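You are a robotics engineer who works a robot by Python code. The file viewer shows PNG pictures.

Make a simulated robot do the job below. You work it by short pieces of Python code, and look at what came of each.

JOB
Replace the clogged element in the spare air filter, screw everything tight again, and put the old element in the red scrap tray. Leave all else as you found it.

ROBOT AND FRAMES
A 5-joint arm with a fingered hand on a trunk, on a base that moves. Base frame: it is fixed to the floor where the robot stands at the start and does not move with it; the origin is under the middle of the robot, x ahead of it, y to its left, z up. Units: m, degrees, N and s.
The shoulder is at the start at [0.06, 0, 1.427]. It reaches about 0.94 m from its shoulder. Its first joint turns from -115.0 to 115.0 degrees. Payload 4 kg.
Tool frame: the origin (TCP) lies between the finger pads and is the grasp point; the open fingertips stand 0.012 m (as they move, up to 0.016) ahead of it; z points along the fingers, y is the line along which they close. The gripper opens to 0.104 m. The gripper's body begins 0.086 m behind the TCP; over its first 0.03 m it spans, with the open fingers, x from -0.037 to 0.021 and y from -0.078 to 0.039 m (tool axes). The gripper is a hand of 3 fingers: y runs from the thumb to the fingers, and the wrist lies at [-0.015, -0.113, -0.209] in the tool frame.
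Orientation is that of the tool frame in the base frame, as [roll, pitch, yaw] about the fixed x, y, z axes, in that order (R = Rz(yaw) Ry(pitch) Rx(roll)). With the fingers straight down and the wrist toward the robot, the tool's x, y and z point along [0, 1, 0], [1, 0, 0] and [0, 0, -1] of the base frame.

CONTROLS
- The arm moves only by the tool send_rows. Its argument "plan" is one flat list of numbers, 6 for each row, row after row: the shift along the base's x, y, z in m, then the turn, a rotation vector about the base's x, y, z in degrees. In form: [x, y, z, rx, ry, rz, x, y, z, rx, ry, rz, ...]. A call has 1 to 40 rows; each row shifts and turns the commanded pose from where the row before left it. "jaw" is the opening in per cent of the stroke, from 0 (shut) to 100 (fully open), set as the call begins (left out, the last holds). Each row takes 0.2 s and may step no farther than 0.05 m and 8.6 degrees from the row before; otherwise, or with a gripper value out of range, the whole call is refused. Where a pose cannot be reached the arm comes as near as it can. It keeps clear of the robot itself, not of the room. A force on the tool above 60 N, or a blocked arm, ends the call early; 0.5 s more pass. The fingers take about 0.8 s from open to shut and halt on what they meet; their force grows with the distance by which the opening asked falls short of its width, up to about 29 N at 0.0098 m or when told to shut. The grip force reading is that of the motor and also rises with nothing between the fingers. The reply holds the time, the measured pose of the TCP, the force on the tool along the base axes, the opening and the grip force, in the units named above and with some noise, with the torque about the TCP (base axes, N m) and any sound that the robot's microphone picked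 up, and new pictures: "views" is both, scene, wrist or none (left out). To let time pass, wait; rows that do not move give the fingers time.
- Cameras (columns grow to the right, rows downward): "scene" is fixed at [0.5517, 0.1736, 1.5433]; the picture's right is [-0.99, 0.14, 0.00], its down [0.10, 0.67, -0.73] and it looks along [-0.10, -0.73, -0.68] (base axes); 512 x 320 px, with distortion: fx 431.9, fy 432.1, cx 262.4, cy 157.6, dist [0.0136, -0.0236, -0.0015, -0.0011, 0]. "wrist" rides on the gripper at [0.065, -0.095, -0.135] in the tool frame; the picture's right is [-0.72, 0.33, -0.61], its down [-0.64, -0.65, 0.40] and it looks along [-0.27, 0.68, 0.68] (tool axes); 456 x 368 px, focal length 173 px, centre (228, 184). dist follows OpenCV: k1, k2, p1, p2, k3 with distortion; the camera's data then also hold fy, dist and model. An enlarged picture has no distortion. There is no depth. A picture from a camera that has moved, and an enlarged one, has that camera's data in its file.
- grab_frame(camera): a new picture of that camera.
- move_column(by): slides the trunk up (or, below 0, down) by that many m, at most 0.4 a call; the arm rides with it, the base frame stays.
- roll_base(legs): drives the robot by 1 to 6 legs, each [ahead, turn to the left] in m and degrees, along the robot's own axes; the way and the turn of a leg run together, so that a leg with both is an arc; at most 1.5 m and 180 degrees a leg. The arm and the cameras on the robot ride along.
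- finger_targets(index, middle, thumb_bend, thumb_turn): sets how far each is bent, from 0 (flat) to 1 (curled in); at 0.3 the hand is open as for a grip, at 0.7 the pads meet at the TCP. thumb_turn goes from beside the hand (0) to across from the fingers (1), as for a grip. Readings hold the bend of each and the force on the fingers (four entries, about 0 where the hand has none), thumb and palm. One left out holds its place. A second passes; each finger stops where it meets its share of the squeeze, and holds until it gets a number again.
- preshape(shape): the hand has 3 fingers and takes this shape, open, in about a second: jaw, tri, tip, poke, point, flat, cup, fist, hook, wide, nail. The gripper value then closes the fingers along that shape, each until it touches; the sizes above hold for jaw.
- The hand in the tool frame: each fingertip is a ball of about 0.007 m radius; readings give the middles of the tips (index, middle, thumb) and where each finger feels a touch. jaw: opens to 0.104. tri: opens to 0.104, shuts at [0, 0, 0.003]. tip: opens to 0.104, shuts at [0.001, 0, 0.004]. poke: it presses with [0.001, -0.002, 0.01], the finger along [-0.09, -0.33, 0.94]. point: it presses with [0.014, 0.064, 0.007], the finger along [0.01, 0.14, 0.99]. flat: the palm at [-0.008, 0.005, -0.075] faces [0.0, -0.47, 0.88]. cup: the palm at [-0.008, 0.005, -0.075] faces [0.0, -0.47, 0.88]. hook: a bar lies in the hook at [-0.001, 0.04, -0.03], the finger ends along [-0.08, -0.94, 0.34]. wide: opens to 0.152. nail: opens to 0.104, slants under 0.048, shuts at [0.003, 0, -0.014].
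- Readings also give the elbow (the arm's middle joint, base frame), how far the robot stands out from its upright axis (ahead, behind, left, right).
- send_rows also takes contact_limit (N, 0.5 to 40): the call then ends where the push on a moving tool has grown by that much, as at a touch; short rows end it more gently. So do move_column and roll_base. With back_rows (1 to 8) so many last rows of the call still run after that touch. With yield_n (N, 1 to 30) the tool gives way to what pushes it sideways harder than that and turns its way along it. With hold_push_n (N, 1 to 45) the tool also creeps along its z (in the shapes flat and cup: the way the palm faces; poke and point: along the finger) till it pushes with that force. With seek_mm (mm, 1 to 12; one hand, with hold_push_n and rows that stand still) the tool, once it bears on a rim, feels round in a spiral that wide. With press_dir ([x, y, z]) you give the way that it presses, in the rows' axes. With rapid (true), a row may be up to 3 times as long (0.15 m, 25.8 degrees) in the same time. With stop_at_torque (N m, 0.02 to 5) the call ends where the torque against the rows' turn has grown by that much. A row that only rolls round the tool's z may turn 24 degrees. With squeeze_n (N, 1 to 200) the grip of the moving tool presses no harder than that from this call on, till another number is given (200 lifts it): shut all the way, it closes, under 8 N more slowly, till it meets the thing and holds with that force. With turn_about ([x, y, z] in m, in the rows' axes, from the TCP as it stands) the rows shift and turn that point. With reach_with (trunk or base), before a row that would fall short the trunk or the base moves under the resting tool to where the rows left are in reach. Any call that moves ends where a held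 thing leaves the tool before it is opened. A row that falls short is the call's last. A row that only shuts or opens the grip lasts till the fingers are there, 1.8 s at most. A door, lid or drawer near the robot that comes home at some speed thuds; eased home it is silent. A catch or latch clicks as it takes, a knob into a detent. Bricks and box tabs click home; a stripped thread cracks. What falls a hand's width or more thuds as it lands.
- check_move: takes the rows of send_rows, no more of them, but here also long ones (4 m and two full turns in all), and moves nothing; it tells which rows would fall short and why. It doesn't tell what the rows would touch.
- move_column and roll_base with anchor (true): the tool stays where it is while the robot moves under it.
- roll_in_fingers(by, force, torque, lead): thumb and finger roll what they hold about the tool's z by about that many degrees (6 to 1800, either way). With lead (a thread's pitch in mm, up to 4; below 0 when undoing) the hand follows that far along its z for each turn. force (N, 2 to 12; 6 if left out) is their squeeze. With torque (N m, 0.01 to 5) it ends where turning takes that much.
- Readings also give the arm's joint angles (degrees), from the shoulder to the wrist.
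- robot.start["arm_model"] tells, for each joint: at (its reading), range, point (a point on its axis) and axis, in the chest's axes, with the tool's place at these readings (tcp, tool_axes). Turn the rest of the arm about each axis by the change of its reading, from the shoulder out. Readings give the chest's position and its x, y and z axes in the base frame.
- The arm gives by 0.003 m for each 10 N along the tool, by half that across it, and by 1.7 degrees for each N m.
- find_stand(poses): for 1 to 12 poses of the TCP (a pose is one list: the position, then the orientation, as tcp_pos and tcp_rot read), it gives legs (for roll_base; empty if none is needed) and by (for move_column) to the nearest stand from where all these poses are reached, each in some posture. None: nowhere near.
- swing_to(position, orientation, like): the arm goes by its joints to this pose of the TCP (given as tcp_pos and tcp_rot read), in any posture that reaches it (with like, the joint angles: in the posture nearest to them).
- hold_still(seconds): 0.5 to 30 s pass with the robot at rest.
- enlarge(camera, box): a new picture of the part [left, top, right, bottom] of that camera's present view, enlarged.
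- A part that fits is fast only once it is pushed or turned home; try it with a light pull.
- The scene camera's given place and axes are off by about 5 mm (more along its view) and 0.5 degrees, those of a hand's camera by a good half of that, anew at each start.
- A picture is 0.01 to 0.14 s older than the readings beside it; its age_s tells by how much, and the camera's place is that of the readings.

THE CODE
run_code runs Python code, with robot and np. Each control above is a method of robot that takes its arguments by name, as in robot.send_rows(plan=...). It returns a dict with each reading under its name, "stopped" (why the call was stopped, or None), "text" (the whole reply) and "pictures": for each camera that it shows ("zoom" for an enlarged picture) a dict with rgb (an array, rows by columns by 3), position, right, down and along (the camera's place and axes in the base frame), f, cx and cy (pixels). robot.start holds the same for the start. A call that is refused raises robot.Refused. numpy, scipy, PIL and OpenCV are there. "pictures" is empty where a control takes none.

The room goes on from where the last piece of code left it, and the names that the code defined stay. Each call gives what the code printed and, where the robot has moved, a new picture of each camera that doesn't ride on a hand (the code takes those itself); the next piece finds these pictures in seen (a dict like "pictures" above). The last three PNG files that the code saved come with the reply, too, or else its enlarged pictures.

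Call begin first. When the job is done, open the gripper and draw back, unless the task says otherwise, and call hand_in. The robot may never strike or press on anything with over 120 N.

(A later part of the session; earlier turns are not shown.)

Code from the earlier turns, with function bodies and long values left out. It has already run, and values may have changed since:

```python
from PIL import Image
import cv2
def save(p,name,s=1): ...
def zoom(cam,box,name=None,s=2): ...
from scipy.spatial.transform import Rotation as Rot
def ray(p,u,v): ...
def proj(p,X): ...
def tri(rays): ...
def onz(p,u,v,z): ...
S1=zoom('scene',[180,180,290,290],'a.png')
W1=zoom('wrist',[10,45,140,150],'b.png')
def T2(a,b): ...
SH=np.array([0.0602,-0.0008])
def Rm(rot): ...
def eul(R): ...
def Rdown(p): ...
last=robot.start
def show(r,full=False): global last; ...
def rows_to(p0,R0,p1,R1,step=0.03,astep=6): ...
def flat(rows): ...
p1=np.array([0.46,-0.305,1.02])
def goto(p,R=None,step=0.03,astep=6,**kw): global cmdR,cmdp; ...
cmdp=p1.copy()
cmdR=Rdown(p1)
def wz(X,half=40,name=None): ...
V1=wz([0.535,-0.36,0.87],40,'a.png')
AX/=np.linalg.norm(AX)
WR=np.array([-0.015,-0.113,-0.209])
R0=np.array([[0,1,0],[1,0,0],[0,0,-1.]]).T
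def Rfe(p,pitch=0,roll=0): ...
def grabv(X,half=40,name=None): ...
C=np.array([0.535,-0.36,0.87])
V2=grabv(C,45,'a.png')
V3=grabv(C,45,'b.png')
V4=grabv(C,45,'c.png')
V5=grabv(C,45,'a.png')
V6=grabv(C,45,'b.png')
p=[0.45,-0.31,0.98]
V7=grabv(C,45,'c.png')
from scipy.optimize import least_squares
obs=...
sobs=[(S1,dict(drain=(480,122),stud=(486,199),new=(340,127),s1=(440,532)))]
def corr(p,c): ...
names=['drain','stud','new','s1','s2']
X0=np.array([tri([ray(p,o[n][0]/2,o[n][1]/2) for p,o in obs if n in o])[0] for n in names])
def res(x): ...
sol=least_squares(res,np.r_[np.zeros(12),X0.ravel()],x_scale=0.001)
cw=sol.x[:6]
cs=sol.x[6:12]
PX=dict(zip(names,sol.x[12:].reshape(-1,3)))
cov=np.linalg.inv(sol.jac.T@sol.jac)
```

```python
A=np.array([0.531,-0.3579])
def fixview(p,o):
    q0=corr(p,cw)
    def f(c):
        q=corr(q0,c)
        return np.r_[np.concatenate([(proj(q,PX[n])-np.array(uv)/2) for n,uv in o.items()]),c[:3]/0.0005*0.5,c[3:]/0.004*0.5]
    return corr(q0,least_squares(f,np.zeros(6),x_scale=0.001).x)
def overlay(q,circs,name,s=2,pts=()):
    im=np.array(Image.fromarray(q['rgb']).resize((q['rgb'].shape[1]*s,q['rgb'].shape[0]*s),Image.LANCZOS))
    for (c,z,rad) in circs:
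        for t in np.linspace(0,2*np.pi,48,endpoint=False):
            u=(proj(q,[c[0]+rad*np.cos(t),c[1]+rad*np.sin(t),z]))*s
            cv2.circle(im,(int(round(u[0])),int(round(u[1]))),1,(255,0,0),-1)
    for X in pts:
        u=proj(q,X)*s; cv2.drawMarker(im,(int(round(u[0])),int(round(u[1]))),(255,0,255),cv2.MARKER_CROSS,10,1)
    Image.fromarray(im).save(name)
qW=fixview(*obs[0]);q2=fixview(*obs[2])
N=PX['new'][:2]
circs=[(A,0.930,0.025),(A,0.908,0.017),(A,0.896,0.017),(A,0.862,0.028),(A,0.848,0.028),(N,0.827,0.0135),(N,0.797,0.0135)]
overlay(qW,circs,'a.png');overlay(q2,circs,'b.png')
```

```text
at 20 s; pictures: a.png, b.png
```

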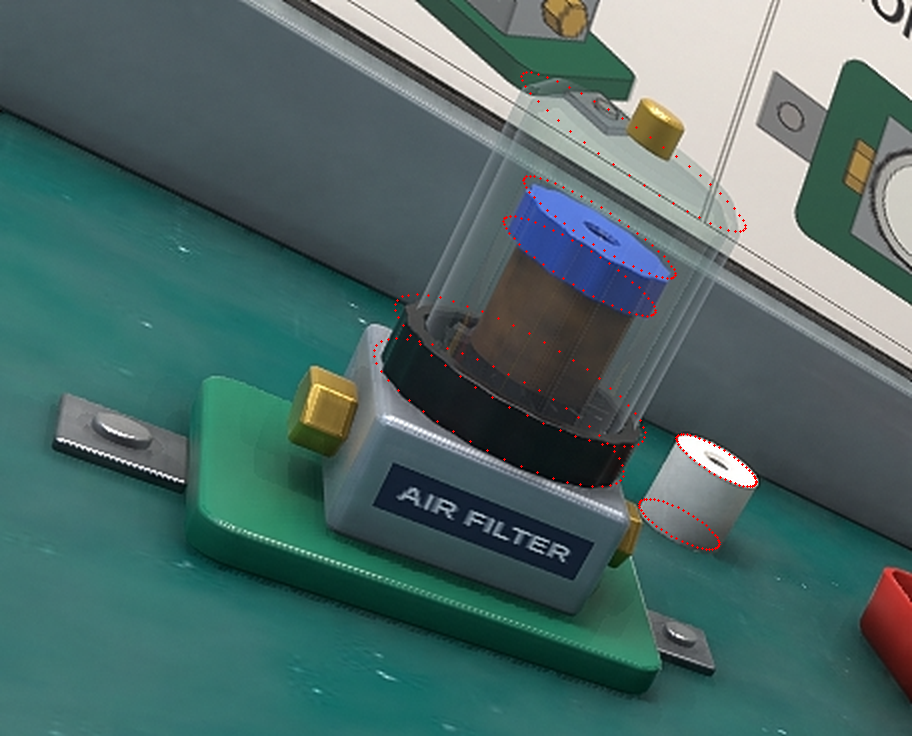

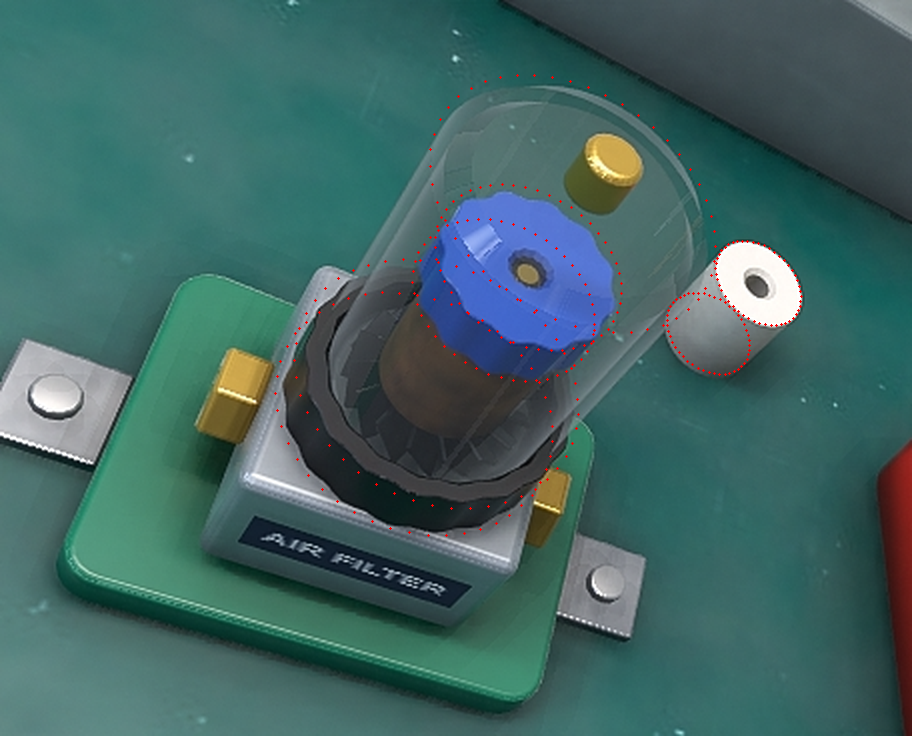

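```python
def pr_of(R):
    a=R@AX
    s=least_squares(lambda x:Rot.from_matrix(Rfe(np.array(last['tcp_pos']),*x)@R.T).as_rotvec(),[0,0]); return s.x
def sync():
    global cmdp,cmdR
    h=robot.hold_still(seconds=0.5); show(h); cmdp=np.array(h['tcp_pos']); cmdR=Rm(h['tcp_rot']); return h
def gopr(p,pitch=0,roll=0,step=0.03,**kw):
    global cmdp,cmdR
    p=np.array(p,float); a0=pr_of(cmdR); a1=np.array([pitch,roll])
    n=int(max(1,np.ceil(np.linalg.norm(p-cmdp)/step),np.ceil(np.abs(a1-a0).sum()/5)))
    rows=[];pp,RR=cmdp,cmdR
    for i in range(1,n+1):
        q=cmdp+(p-cmdp)*i/n; R=Rfe(q,*(a0+(a1-a0)*i/n))
        rows.append(list(q-pp)+list(Rot.from_matrix(R@RR.T).as_rotvec(degrees=True)));pp,RR=q,R
    r=robot.send_rows(plan=flat(rows),**kw); show(r)
    if r['stopped'] or 'out of reach' in r['text']: cmdp=np.array(r['tcp_pos']); cmdR=Rm(r['tcp_rot'])
    else: cmdp,cmdR=p,RR
    return r
sync()
gopr([A[0],A[1],1.0])
print(eul(cmdR))
show(robot.preshape(shape='tip'),True)
def meas(n=4):
    P=[];Q=[];F=[];T=[]
    for i in range(n):
        h=robot.hold_still(seconds=0.5);P.append(h['tcp_pos']);Q.append(Rm(h['tcp_rot']));F.append(h['wrist_force']);T.append(h['wrist_torque'])
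    R=Rot.from_matrix(np.array(Q)).mean().as_matrix()
    print('mean p',np.mean(P,0),'sd',np.std(P,0),'rot',eul(R),'F',np.mean(F,0),'T',np.mean(T,0),'gap',h['finger_gap'],'tips',h['fingertips'],'ff',h['finger forces'])
    return np.mean(P,0),R
meas()
```

```text
t 20.6 p [0.4768, -0.3261, 1.0167] rot [-172.3, -17.2, 20.9] F [0.2, 0.0, -0.9] T [0.01, 0.02, 0.03] gap 0.1035 gf 0.0 ff [0.1, 0.1, 0.1, 0.0, 0.0, 0.1] stop None
   > mean force: [0.22, -0.23, -0.24]
t 22.6 p [0.5331, -0.359, 1.0015] rot [-180.0, 0.1, 51.6] F [-0.4, -0.2, -0.4] T [0.0, 0.01, 0.03] gap 0.1035 gf 0.2 ff [0.1, 0.0, 0.1, 0.0, 0.0, 0.1] stop None
   > joints allow a turn about the tool's z of: [0.0, 0.0]
[180.       0.      51.3652]
clock: 23.5
tcp_pos: [0.5319, -0.3576, 1.0004]
tcp_rot: [179.9, 0.1, 51.5]
wrist_force: [0.2, 0.1, 0.1]
wrist_torque: [-0.01, 0.0, 0.0]
finger_gap: 0.0977
grip_force: 0.1
shape: tip
bend: [0.31, 0.9, 0.3, 0.97]
finger forces: [0.0, 0.0, 0.0, 0.0, 0.0, 0.0]
fingertips: [[0.0004, 0.0583, 0.0024], [-0.0085, -0.0036, -0.0415], [-0.0001, -0.0595, 0.0019]]
joint angles: [38.6, 65.9, 0.0, 94.6, 0.0, -17.6, -0.1]
elbow: [0.3143, -0.2008, 1.5315]
trunk travel left (down, up): [-0.94, 0.05]
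robot x, y, heading: [0.003, 0.0002, 0.1]
stands out: [0.588, 0.286, 0.326, 0.405]
chest position: [0.0015, -0.0005, 1.4265]
chest axes: [[1.0, 0.0, -0.0001], [0.0, 1.0, 0.0], [0.0001, 0.0, 1.0]]
mean p [ 0.5319 -0.3576  1.0004] sd [0. 0. 0.] rot [179.9   0.1  51.5] F [0.325 0.2   0.1  ] T [-0.0075 -0.0025  0.015 ] gap 0.0977 tips [[0.0004, 0.0583, 0.0024], [-0.0085, -0.004, -0.0479], [0.0002, -0.0596, 0.0021]] ff [0.0, 0.0, 0.1, 0.0, 0.1, 0.1]
at 26 s; pictures: scene
```

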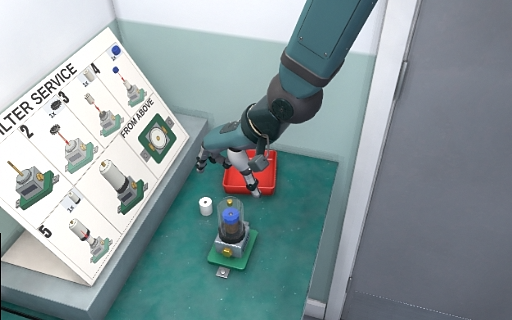

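```python
zoom('scene',[180,110,300,230],'a.png')
save(robot.grab_frame(camera='wrist')['pictures']['wrist'],'b.png',2)
```

```text
at 28 s; pictures: a.png, b.png
```

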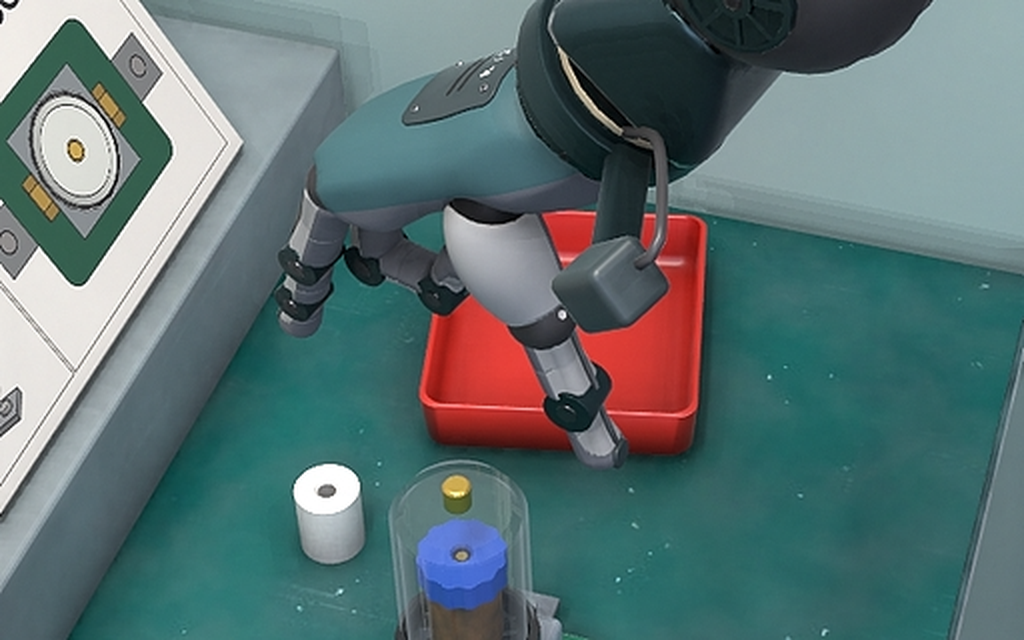

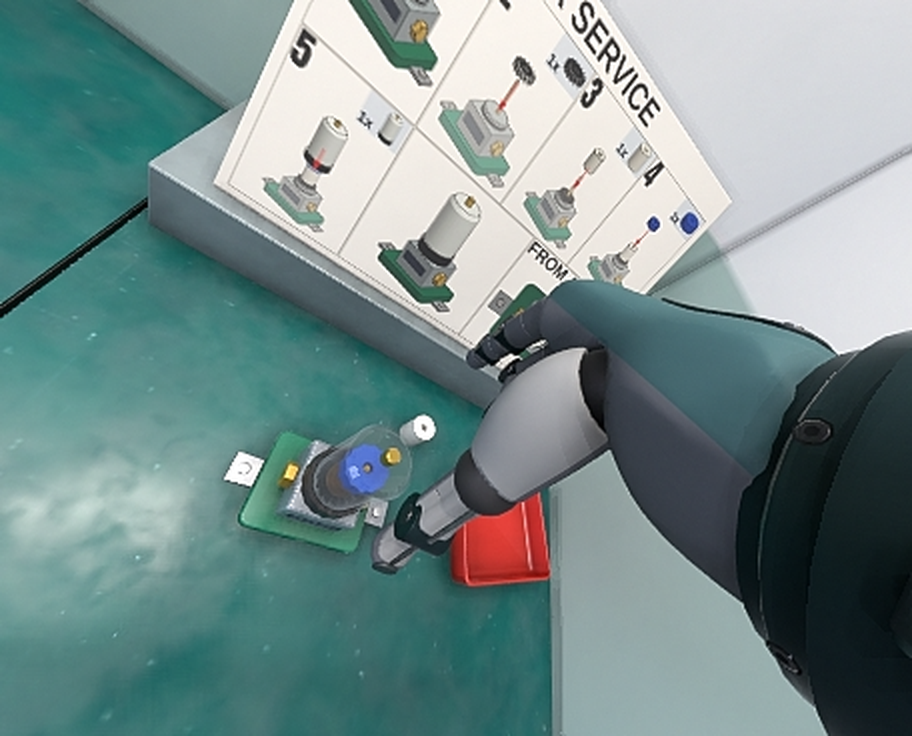

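```python
def fine(p,R=None,**kw):
    # relative correction from the measured pose
    global cmdp,cmdR
    h=robot.hold_still(seconds=0.5)
    cmdp=np.array(h['tcp_pos']);cmdR=Rm(h['tcp_rot'])
    return goto(p,R,**kw)
goto([A[0],A[1],0.96],jaw=70)
r=goto([A[0],A[1],0.922],step=0.006,contact_limit=3)
meas(2)
Z=grabv([A[0],A[1],0.90],60,'a.png'); zoom('scene',[190,160,290,260],'b.png')
```

```text
t 31.0 p [0.5314, -0.3591, 0.9598] rot [-180.0, 0.1, 51.5] F [-0.3, 0.3, -0.2] T [0.05, 0.04, 0.01] gap 0.0768 gf 0.0 ff [0.0, 0.1, 0.0, 0.0, 0.0, 0.1] stop None
   > joints allow a turn about the tool's z of: [0.0, 0.0]
t 32.9 p [0.5329, -0.3568, 0.9222] rot [179.9, 0.0, 51.5] F [0.5, 0.3, 0.2] T [0.01, 0.04, 0.03] gap 0.072 gf 0.1 ff [0.0, 0.1, 0.1, 0.0, 0.1, 0.1] stop None
   > joints allow a turn about the tool's z of: [0.0, 0.0]
mean p [ 0.5326 -0.3566  0.9222] sd [0. 0. 0.] rot [179.9   0.   51.5] F [ 0.2  -0.25 -0.3 ] T [ 0.005 -0.005  0.015] gap 0.072 tips [[0.0, 0.043, 0.0032], [-0.0085, -0.004, -0.0479], [0.0006, -0.0434, 0.0027]] ff [0.0, 0.0, 0.1, 0.1, 0.0, 0.0]
at 34 s; pictures: scene, a.png, b.png
```

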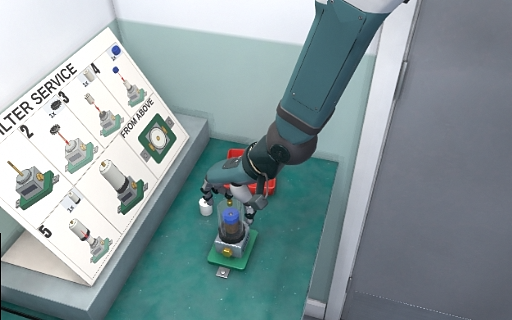

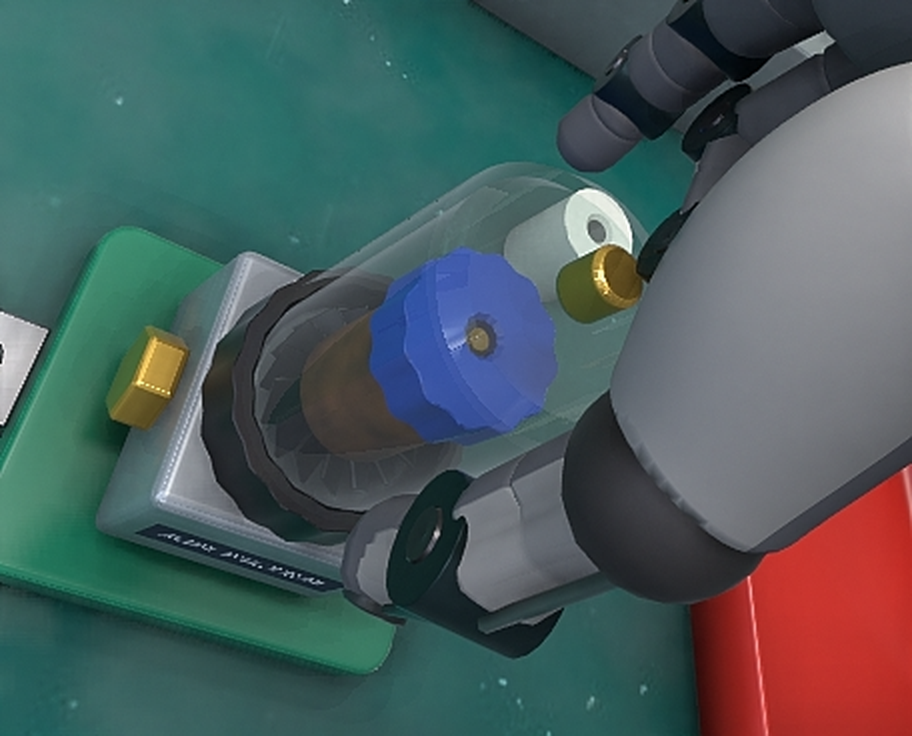

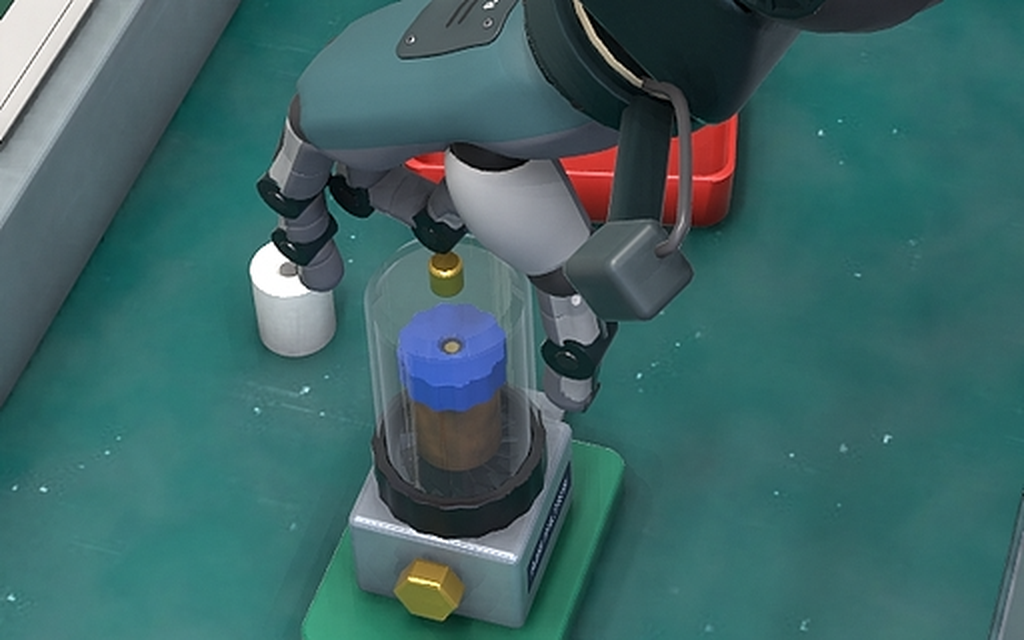

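```python
def wpt(p,u,v,z): return onz(corr(p,cw),u/2,v/2,z)
print(wpt(Z,479,339,0.9059),wpt(Z,619,275,0.9425),wpt(Z,597,229,0.8268))
def shift(d,n=1,**kw):
    global cmdp
    r=robot.send_rows(plan=flat([list(np.array(d)/n)+[0,0,0]]*n),**kw); show(r); cmdp=cmdp+np.array(d); return r
shift([-0.0016,-0.0013,0]); meas(2)
shift([0,0,0]); meas(2)
shift([0,0,0]); meas(2)
```

```text
[ 0.5315 -0.3582  0.9059] [ 0.5318 -0.3588  0.9425] [ 0.5822 -0.4673  0.8268]
t 34.9 p [0.5303, -0.3588, 0.9221] rot [179.9, 0.1, 51.5] F [0.3, 1.0, -0.5] T [-0.02, 0.05, 0.05] gap 0.072 gf 0.1 ff [0.0, 0.1, 0.1, 0.0, 0.0, 0.0] stop None
   > joints allow a turn about the tool's z of: [0.0, 0.0]
mean p [ 0.5304 -0.3589  0.9222] sd [0. 0. 0.] rot [179.8   0.1  51.5] F [-0.45  0.4   0.65] T [ 0.005 -0.02   0.005] gap 0.072 tips [[0.0, 0.043, 0.0032], [-0.0085, -0.004, -0.0479], [0.0006, -0.0434, 0.0027]] ff [0.0, 0.0, 0.0, 0.0, 0.0, 0.0]
t 36.2 p [0.5304, -0.3589, 0.9222] rot [179.8, 0.1, 51.5] F [0.4, 0.2, -0.4] T [-0.02, 0.01, 0.03] gap 0.072 gf 0.2 ff [0.1, 0.1, 0.1, 0.0, 0.1, 0.0] stop None
   > mean force: [-0.5, -0.42, 0.01]
   > joints allow a turn about the tool's z of: [0.0, 0.0]
mean p [ 0.5304 -0.3589  0.9222] sd [0. 0. 0.] rot [179.8   0.1  51.5] F [-0.2  -0.5   0.05] T [-0.01  0.    0.01] gap 0.072 tips [[0.0, 0.043, 0.0032], [-0.0085, -0.004, -0.0479], [0.0006, -0.0434, 0.0027]] ff [0.1, 0.1, 0.0, 0.1, 0.1, 0.0]
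t 37.5 p [0.5304, -0.3589, 0.9222] rot [179.8, 0.1, 51.5] F [-0.4, 0.4, -0.2] T [0.01, -0.03, 0.0] gap 0.072 gf 0.1 ff [0.0, 0.0, 0.1, 0.0, 0.0, 0.0] stop None
   > mean force: [0.17, -0.15, 0.32]
   > joints allow a turn about the tool's z of: [0.0, 0.0]
mean p [ 0.5304 -0.3589  0.9222] sd [0. 0. 0.] rot [179.8   0.1  51.5] F [-0.65  0.15  0.5 ] T [-0.005  0.01   0.005] gap 0.072 tips [[0.0, 0.043, 0.0032], [-0.0085, -0.004, -0.0479], [0.0006, -0.0434, 0.0027]] ff [0.1, 0.1, 0.0, 0.1, 0.0, 0.1]
at 39 s; pictures: scene
```

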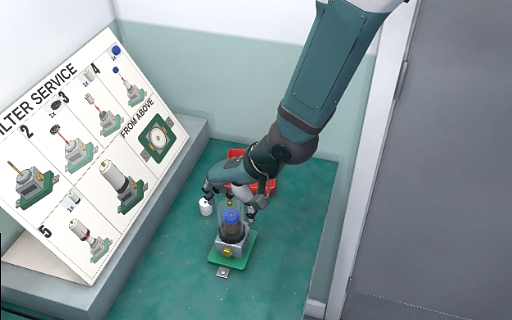

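```python
shift([0.0006,0.0006,0]); meas(1)
r=shift([0,0,0],n=3,jaw=0,squeeze_n=5); show(r,True); meas(3)
Z=grabv([A[0],A[1],0.90],60,'a.png'); zoom('scene',[190,170,290,260],'b.png')
print(wpt(Z,479,339,0.9059))
```

```text
t 38.8 p [0.5304, -0.3589, 0.9222] rot [179.8, 0.1, 51.5] F [0.3, -0.7, -0.4] T [0.0, -0.06, 0.0] gap 0.072 gf 0.0 ff [0.1, 0.0, 0.1, 0.0, 0.0, 0.0] stop None
   > joints allow a turn about the tool's z of: [0.0, 0.0]
mean p [ 0.5304 -0.3589  0.9222] sd [0. 0. 0.] rot [179.8   0.1  51.5] F [-0.8  1.   0. ] T [-0.01  0.01  0.03] gap 0.072 tips [[0.0, 0.043, 0.0032], [-0.0085, -0.004, -0.0479], [0.0006, -0.0434, 0.0027]] ff [0.0, 0.0, 0.0, 0.1, 0.0, 0.0]
t 41.6 p [0.5307, -0.3592, 0.9216] rot [179.8, 0.1, 51.5] F [2.0, 0.2, 0.8] T [0.0, 0.02, -0.01] gap 0.0431 gf 4.6 ff [4.6, 0.0, 0.1, 0.0, 4.0, 0.1] stop None
   > mean force: [0.14, -0.24, -0.08]
   > touch: [[-0.0001, 0.0218, 0.0038], -, [0.0007, -0.0249, 0.0029]]
   > joints allow a turn about the tool's z of: [0.0, 0.0]
clock: 41.6
tcp_pos: [0.5307, -0.3592, 0.9216]
tcp_rot: [179.8, 0.1, 51.5]
wrist_force: [2.0, 0.2, 0.8]
mean force: [0.14, -0.24, -0.08]
wrist_torque: [0.0, 0.02, -0.01]
finger_gap: 0.0431
grip_force: 4.6
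shape: tip
bend: [0.54, 0.98, 0.53, 1.0]
finger forces: [4.6, 0.0, 0.1, 0.0, 4.0, 0.1]
fingertips: [[-0.0007, 0.0266, 0.0035], [-0.0085, -0.0043, -0.054], [-0.0005, -0.0307, 0.0024]]
touch: [[-0.0001, 0.0218, 0.0038], -, [0.0007, -0.0249, 0.0029]]
joint angles: [38.7, 78.1, 0.0, 85.1, 0.0, -20.3, -0.2]
elbow: [0.3257, -0.213, 1.4598]
joints allow a turn about the tool's z of: [0.0, 0.0]
trunk travel left (down, up): [-0.94, 0.05]
robot x, y, heading: [0.003, 0.0002, 0.1]
stands out: [0.578, 0.286, 0.326, 0.401]
chest position: [0.0015, -0.0005, 1.4265]
chest axes: [[1.0, 0.0, -0.0001], [0.0, 1.0, 0.0001], [0.0001, -0.0001, 1.0]]
mean p [ 0.5307 -0.3592  0.9216] sd [0. 0. 0.] rot [179.9   0.1  51.5] F [ 0.2333 -0.7     0.3333] T [ 0.01    0.0233 -0.0033] gap 0.0431 tips [[-0.0007, 0.0266, 0.0035], [-0.0088, -0.0022, -0.0568], [-0.0005, -0.0307, 0.0024]] ff [4.7, 0.0, 0.0, 0.0, 3.9, 0.1]
[ 0.5313 -0.3581  0.9059]
at 44 s; pictures: scene, a.png, b.png
```

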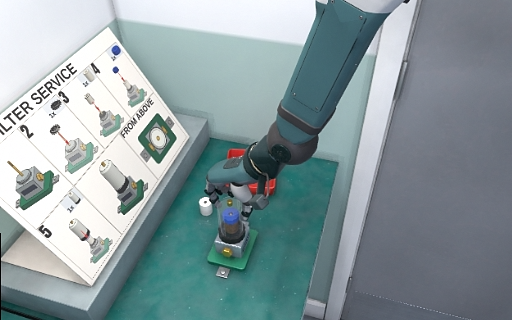

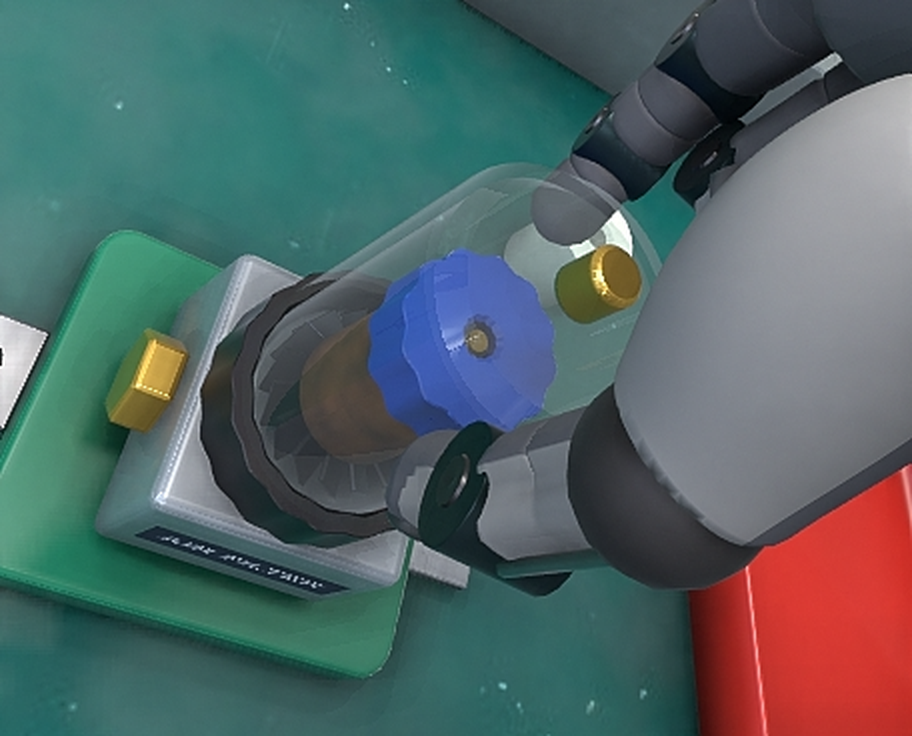

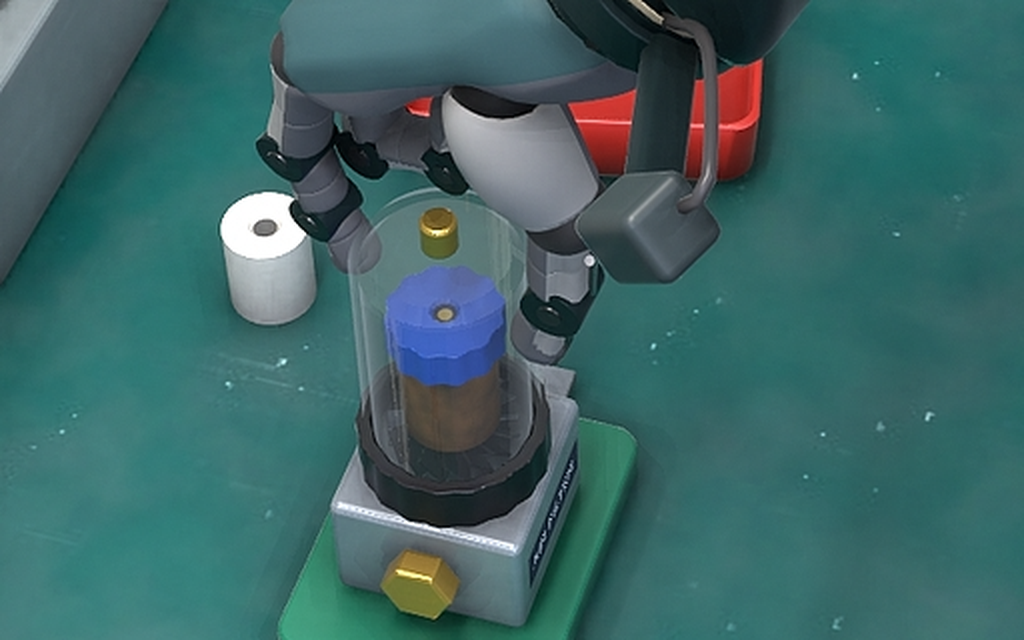

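```python
shift([0,0,0],n=2,jaw=55,squeeze_n=200)
shift([-0.0004,0.0015,-0.001]); meas(1)
Zref=grabv([A[0],A[1],0.88],50,'a.png')
Sref=zoom('scene',[200,190,270,260])
r=robot.roll_in_fingers(by=-30,force=12); show(r,True)
Z=grabv([A[0],A[1],0.88],50,'b.png')
S2=zoom('scene',[200,190,270,260])
save(np.hstack([Sref['rgb'][:,130:380],S2['rgb'][:,130:380]]),'c.png',2)
```

```text
t 45.1 p [0.5319, -0.3578, 0.9217] rot [179.9, 0.1, 51.4] F [0.1, 0.2, 0.5] T [0.0, 0.0, -0.01] gap 0.0575 gf 0.0 ff [0.0, 0.0, 0.0, 0.0, 0.0, 0.1] stop None
   > mean force: [0.3, -0.16, 0.16]
   > joints allow a turn about the tool's z of: [0.0, 0.0]
t 45.6 p [0.5319, -0.3569, 0.9213] rot [179.9, 0.1, 51.4] F [-1.1, 0.4, 0.5] T [0.03, -0.03, 0.02] gap 0.0575 gf 0.1 ff [0.1, 0.0, 0.0, 0.0, 0.1, 0.0] stop None
   > joints allow a turn about the tool's z of: [0.0, 0.0]
mean p [ 0.532  -0.3569  0.9214] sd [0. 0. 0.] rot [179.9   0.1  51.4] F [ 0.4 -0.2  0.4] T [-0.02 -0.01 -0.02] gap 0.0575 tips [[0.0003, 0.0348, 0.0041], [-0.0096, -0.0021, -0.0469], [0.0003, -0.037, 0.0031]] ff [0.1, 0.0, 0.1, 0.0, 0.1, 0.1]
clock: 55.5
tcp_pos: [0.5316, -0.3565, 0.9212]
tcp_rot: [179.9, 0.1, 51.4]
wrist_force: [-1.0, -0.3, -0.4]
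mean force: [0.2, -0.36, 0.0]
wrist_torque: [-0.01, -0.01, -0.01]
finger_gap: 0.0494
grip_force: 0.1
shape: tip
bend: [0.51, 0.94, 0.51, 1.0]
finger forces: [0.0, 0.0, 0.1, 0.0, 0.0, 0.1]
fingertips: [[-0.0002, 0.0306, 0.0044], [-0.0082, -0.005, -0.0497], [-0.0006, -0.0335, 0.003]]
joint angles: [38.6, 78.3, 0.0, 85.1, 0.0, -20.5, -0.1]
elbow: [0.327, -0.2115, 1.4583]
trunk travel left (down, up): [-0.94, 0.05]
robot x, y, heading: [0.003, 0.0002, 0.1]
stands out: [0.579, 0.286, 0.326, 0.4]
chest position: [0.0014, -0.0004, 1.4265]
chest axes: [[1.0, -0.0001, -0.0001], [0.0001, 1.0, 0.0], [0.0001, 0.0, 1.0]]
fingers rolled: -30.0
strokes: 3
at 56 s; pictures: scene, a.png, b.png, c.png
```

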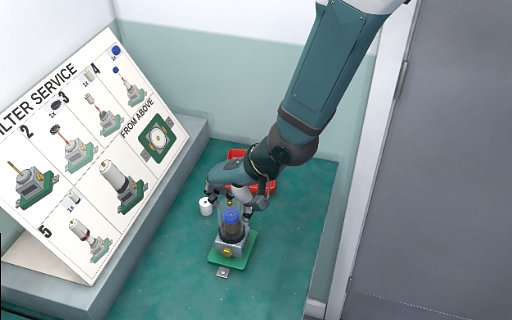

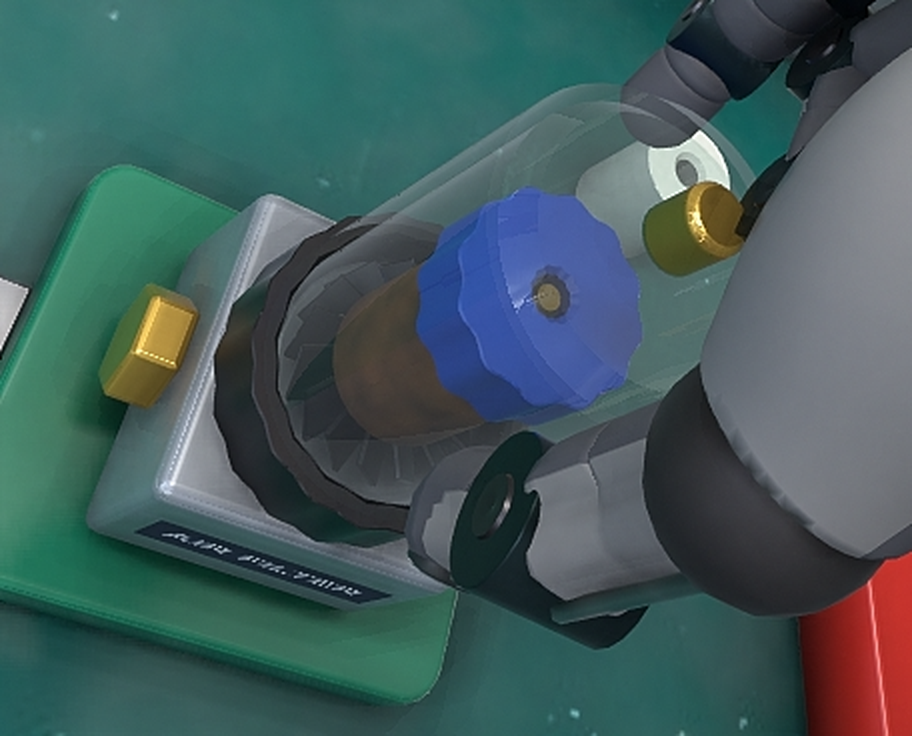

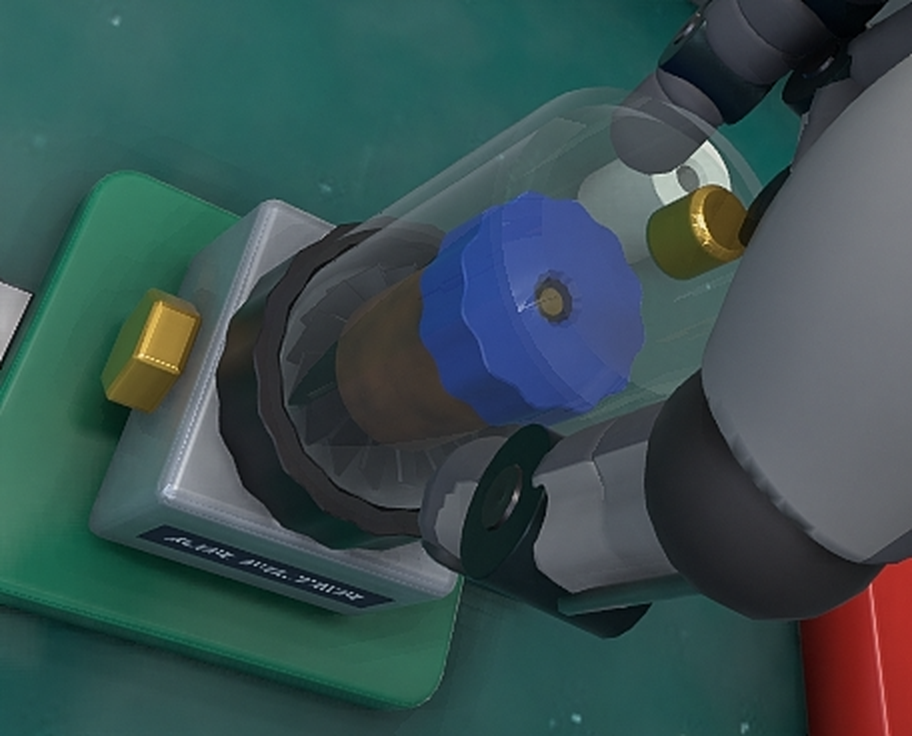

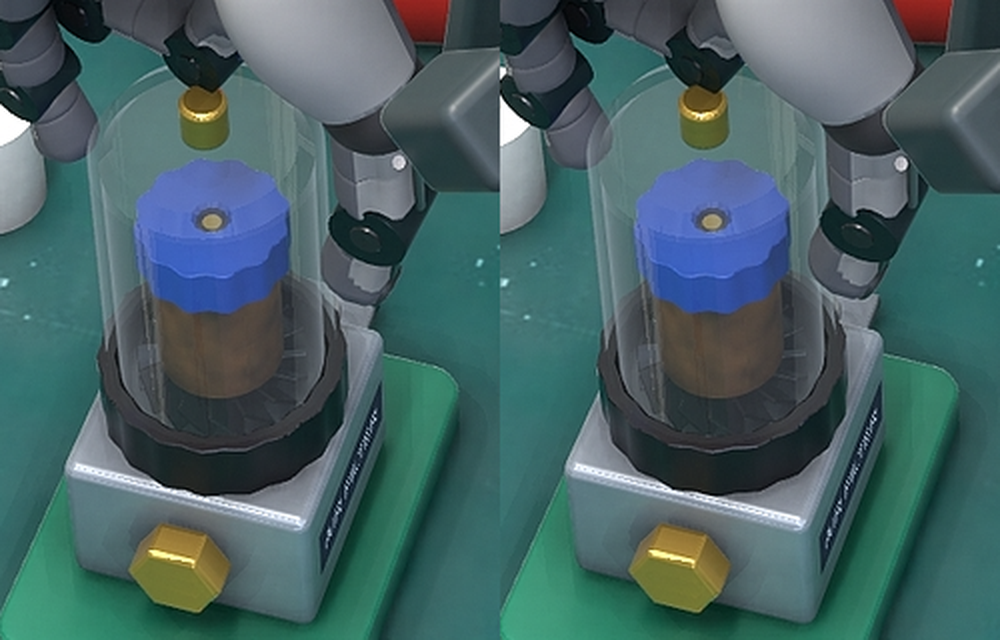

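```python
import time
t0=time.time()
r=robot.roll_in_fingers(by=-300,force=9,lead=-2); show(r)
print(time.time()-t0, r['fingertips'])
Z=grabv([A[0],A[1],0.88],50,'b.png')
S2=zoom('scene',[200,190,270,260])
save(np.hstack([Sref['rgb'][:,130:380],S2['rgb'][:,130:380]]),'c.png',2)
```

```text
t 58.9 p [0.5319, -0.3564, 0.9211] rot [179.9, 0.1, 51.4] F [-0.8, 0.2, 0.0] T [-0.02, -0.01, 0.03] gap 0.0438 gf 9.1 ff [8.4, 0.0, 0.1, 0.0, 8.4, 0.0] stop the wrist has no room to roll
   > mean force: [-0.03, -0.2, -0.07]
   > touch: [[-0.0009, 0.0245, 0.0044], -, [0.0005, -0.0245, 0.002]]
   > fingers rolled: 0.0
   > strokes: 0
   > stopped: the wrist has no room to roll
4.621802806854248 [[-0.0002, 0.0293, 0.0041], [-0.0088, -0.0015, -0.0584], [-0.0005, -0.0296, 0.0026]]
at 59 s; pictures: scene, b.png, c.png
```

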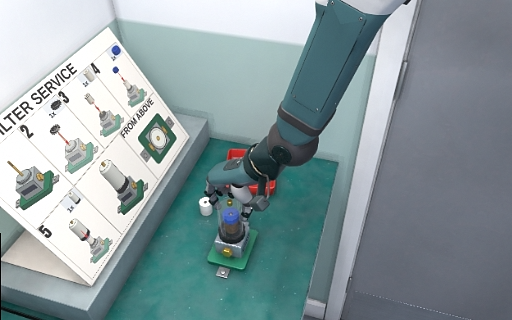

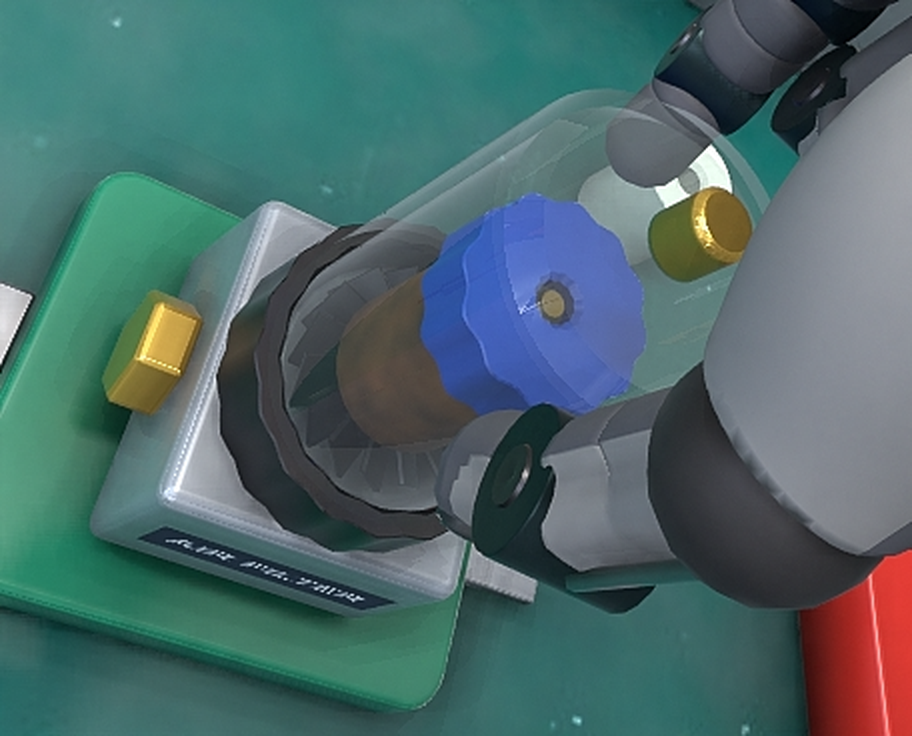

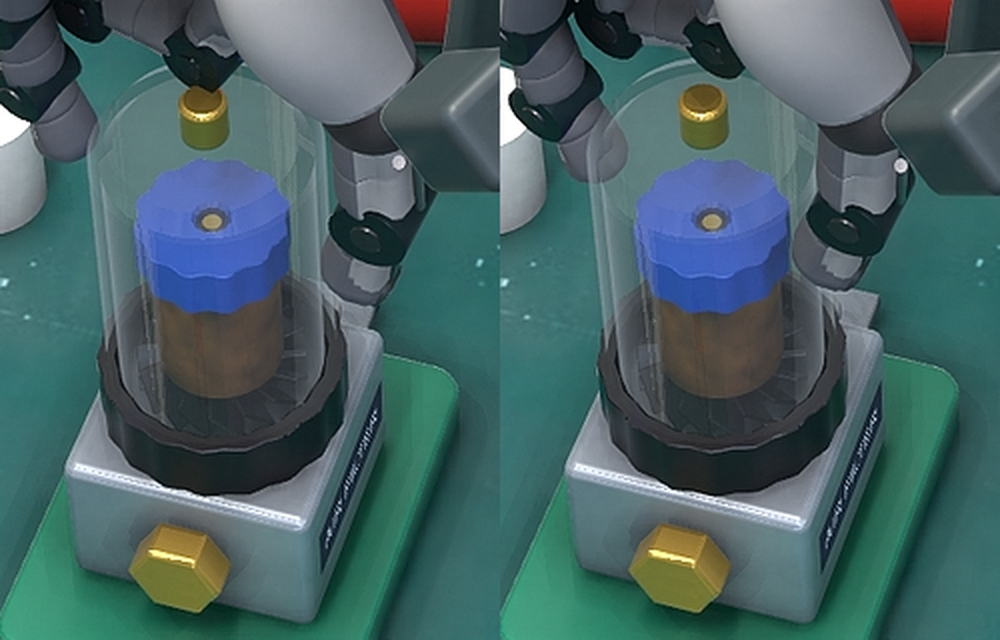

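```python
BOX=[200,190,270,260]
def track(ref,cur,box,m=25):
    x0,y0,x1,y1=box
    f=lambda a: cv2.resize((a[...,0].astype(np.float32)+a[...,1]-2*a[...,2].astype(np.float32)),None,fx=8,fy=8,interpolation=cv2.INTER_CUBIC)
    t=f(ref['rgb'][y0:y1,x0:x1]); s=f(cur['rgb'][max(0,y0-m):y1+m,x0-m:x1+m])
    c=cv2.matchTemplate(s,t,cv2.TM_CCOEFF_NORMED); _,mx,_,l=cv2.minMaxLoc(c)
    return l[0]/8-m,l[1]/8-(y0-max(0,y0-m)),mx
qS=corr(Sref,cs)
ppm=(proj(qS,[A[0],A[1],0.940])-proj(qS,[A[0],A[1],0.939]));print(ppm)
DB=(214,50,250,80)
def bowlh(name=None):
    S=zoom('scene',BOX); dx,dy,mx=track(Sref,S,DB)
    print('bowl rise mm %.2f  side px %.2f  q %.2f'%(dy/ppm[1],dx-dy/ppm[1]*ppm[0],mx))
    if name: save(np.hstack([Sref['rgb'][:,130:380],S['rgb'][:,130:380]]),name,2)
    return dy/ppm[1]
bowlh()
t0=time.time()
r=robot.roll_in_fingers(by=-120,force=9); show(r); print(time.time()-t0, r['fingertips'])
bowlh('c.png')
```

```text
[-0.1212 -1.6434]
bowl rise mm 0.15  side px -0.11  q 1.00
t 70.2 p [0.5314, -0.3557, 0.9212] rot [179.9, 0.1, 51.4] F [0.4, 0.5, -0.6] T [0.0, 0.01, -0.01] gap 0.0516 gf 0.0 ff [0.1, 0.2, 0.0, 0.1, 0.1, 0.1] stop None
   > fingers rolled: -120.0
   > strokes: 5
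13.745638608932495 [[0.0021, 0.0317, 0.0041], [-0.0093, -0.0025, -0.0497], [-0.0001, -0.0338, 0.0024]]
bowl rise mm 1.14  side px 0.01  q 1.00
at 70 s; pictures: scene, c.png
```

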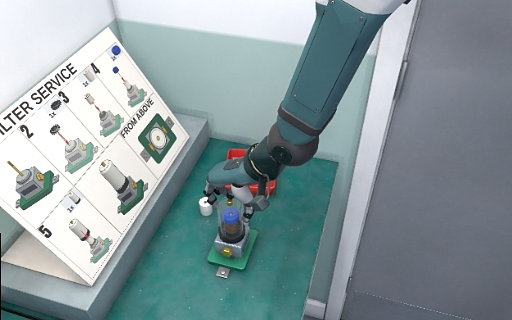

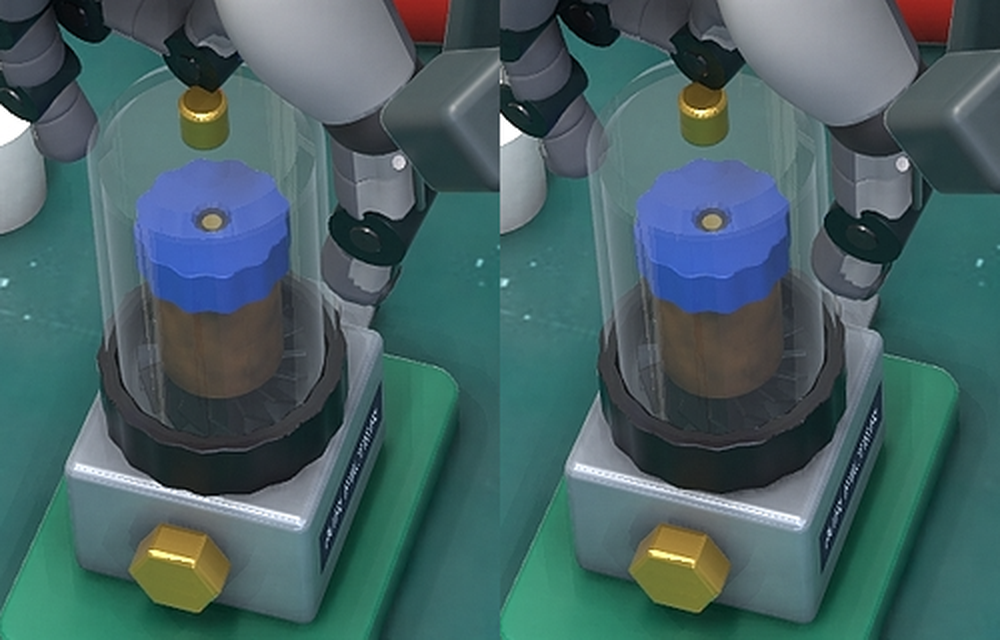

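```python
shift([-0.0005,-0.001,0.0015])
tot=-150
for i in range(3):
    r=robot.roll_in_fingers(by=-120,force=7); show(r); tot-=120
    print(tot); h=bowlh('c.png')
    shift([0,0,0.001])
Z=grabv([A[0],A[1],0.88],50,'b.png')
```

```text
t 70.7 p [0.5306, -0.3582, 0.9218] rot [179.9, 0.1, 51.4] F [0.9, 0.7, 0.2] T [0.04, 0.03, -0.02] gap 0.0516 gf 0.0 ff [0.1, 0.1, 0.0, 0.1, 0.0, 0.0] stop None
   > joints allow a turn about the tool's z of: [0.0, 0.0]
t 83.5 p [0.5303, -0.3585, 0.9221] rot [179.8, 0.1, 51.5] F [-0.6, 0.4, 0.3] T [0.01, -0.01, -0.02] gap 0.0529 gf 0.1 ff [0.1, 0.1, 0.0, 0.0, 0.0, 0.0] stop None
   > mean force: [0.22, 0.26, 0.2]
   > fingers rolled: -120.0
   > strokes: 5
-270
bowl rise mm 2.05  side px -0.00  q 1.00
t 84.0 p [0.5309, -0.358, 0.923] rot [179.8, 0.1, 51.5] F [-0.2, 0.5, 0.1] T [0.01, -0.01, 0.02] gap 0.0527 gf 0.0 ff [0.0, 0.0, 0.1, 0.0, 0.0, 0.0] stop None
   > joints allow a turn about the tool's z of: [0.0, 0.0]
t 96.8 p [0.5309, -0.3581, 0.9231] rot [179.8, 0.1, 51.5] F [0.1, -0.3, -0.7] T [0.0, 0.01, 0.03] gap 0.0515 gf 0.1 ff [0.1, 0.1, 0.0, 0.0, 0.1, 0.1] stop None
   > mean force: [-0.08, -0.35, -0.02]
   > fingers rolled: -119.0
   > strokes: 5
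-390
bowl rise mm 2.97  side px -0.02  q 1.00
t 97.5 p [0.5315, -0.3573, 0.9242] rot [179.9, 0.1, 51.5] F [0.2, -0.2, -0.5] T [0.01, 0.03, -0.03] gap 0.0522 gf 0.0 ff [0.1, 0.0, 0.0, 0.0, 0.0, 0.0] stop None
   > joints allow a turn about the tool's z of: [0.0, 0.0]
t 110.2 p [0.5315, -0.3575, 0.9242] rot [179.8, 0.1, 51.4] F [-0.2, -0.2, 0.6] T [0.02, 0.02, -0.01] gap 0.0509 gf 0.1 ff [0.0, 0.0, 0.1, 0.0, 0.0, 0.0] stop None
   > mean force: [0.24, -0.01, 0.0]
   > fingers rolled: -119.0
   > strokes: 5
-510
bowl rise mm 3.88  side px -0.03  q 1.00
t 110.8 p [0.5305, -0.3571, 0.9259] rot [179.8, 0.1, 51.4] F [-0.1, 0.1, 0.5] T [-0.03, -0.01, 0.03] gap 0.0512 gf 0.0 ff [0.1, 0.1, 0.0, 0.0, 0.0, 0.0] stop None
   > joints allow a turn about the tool's z of: [0.0, 0.0]
at 111 s; pictures: scene, c.png, b.png
```

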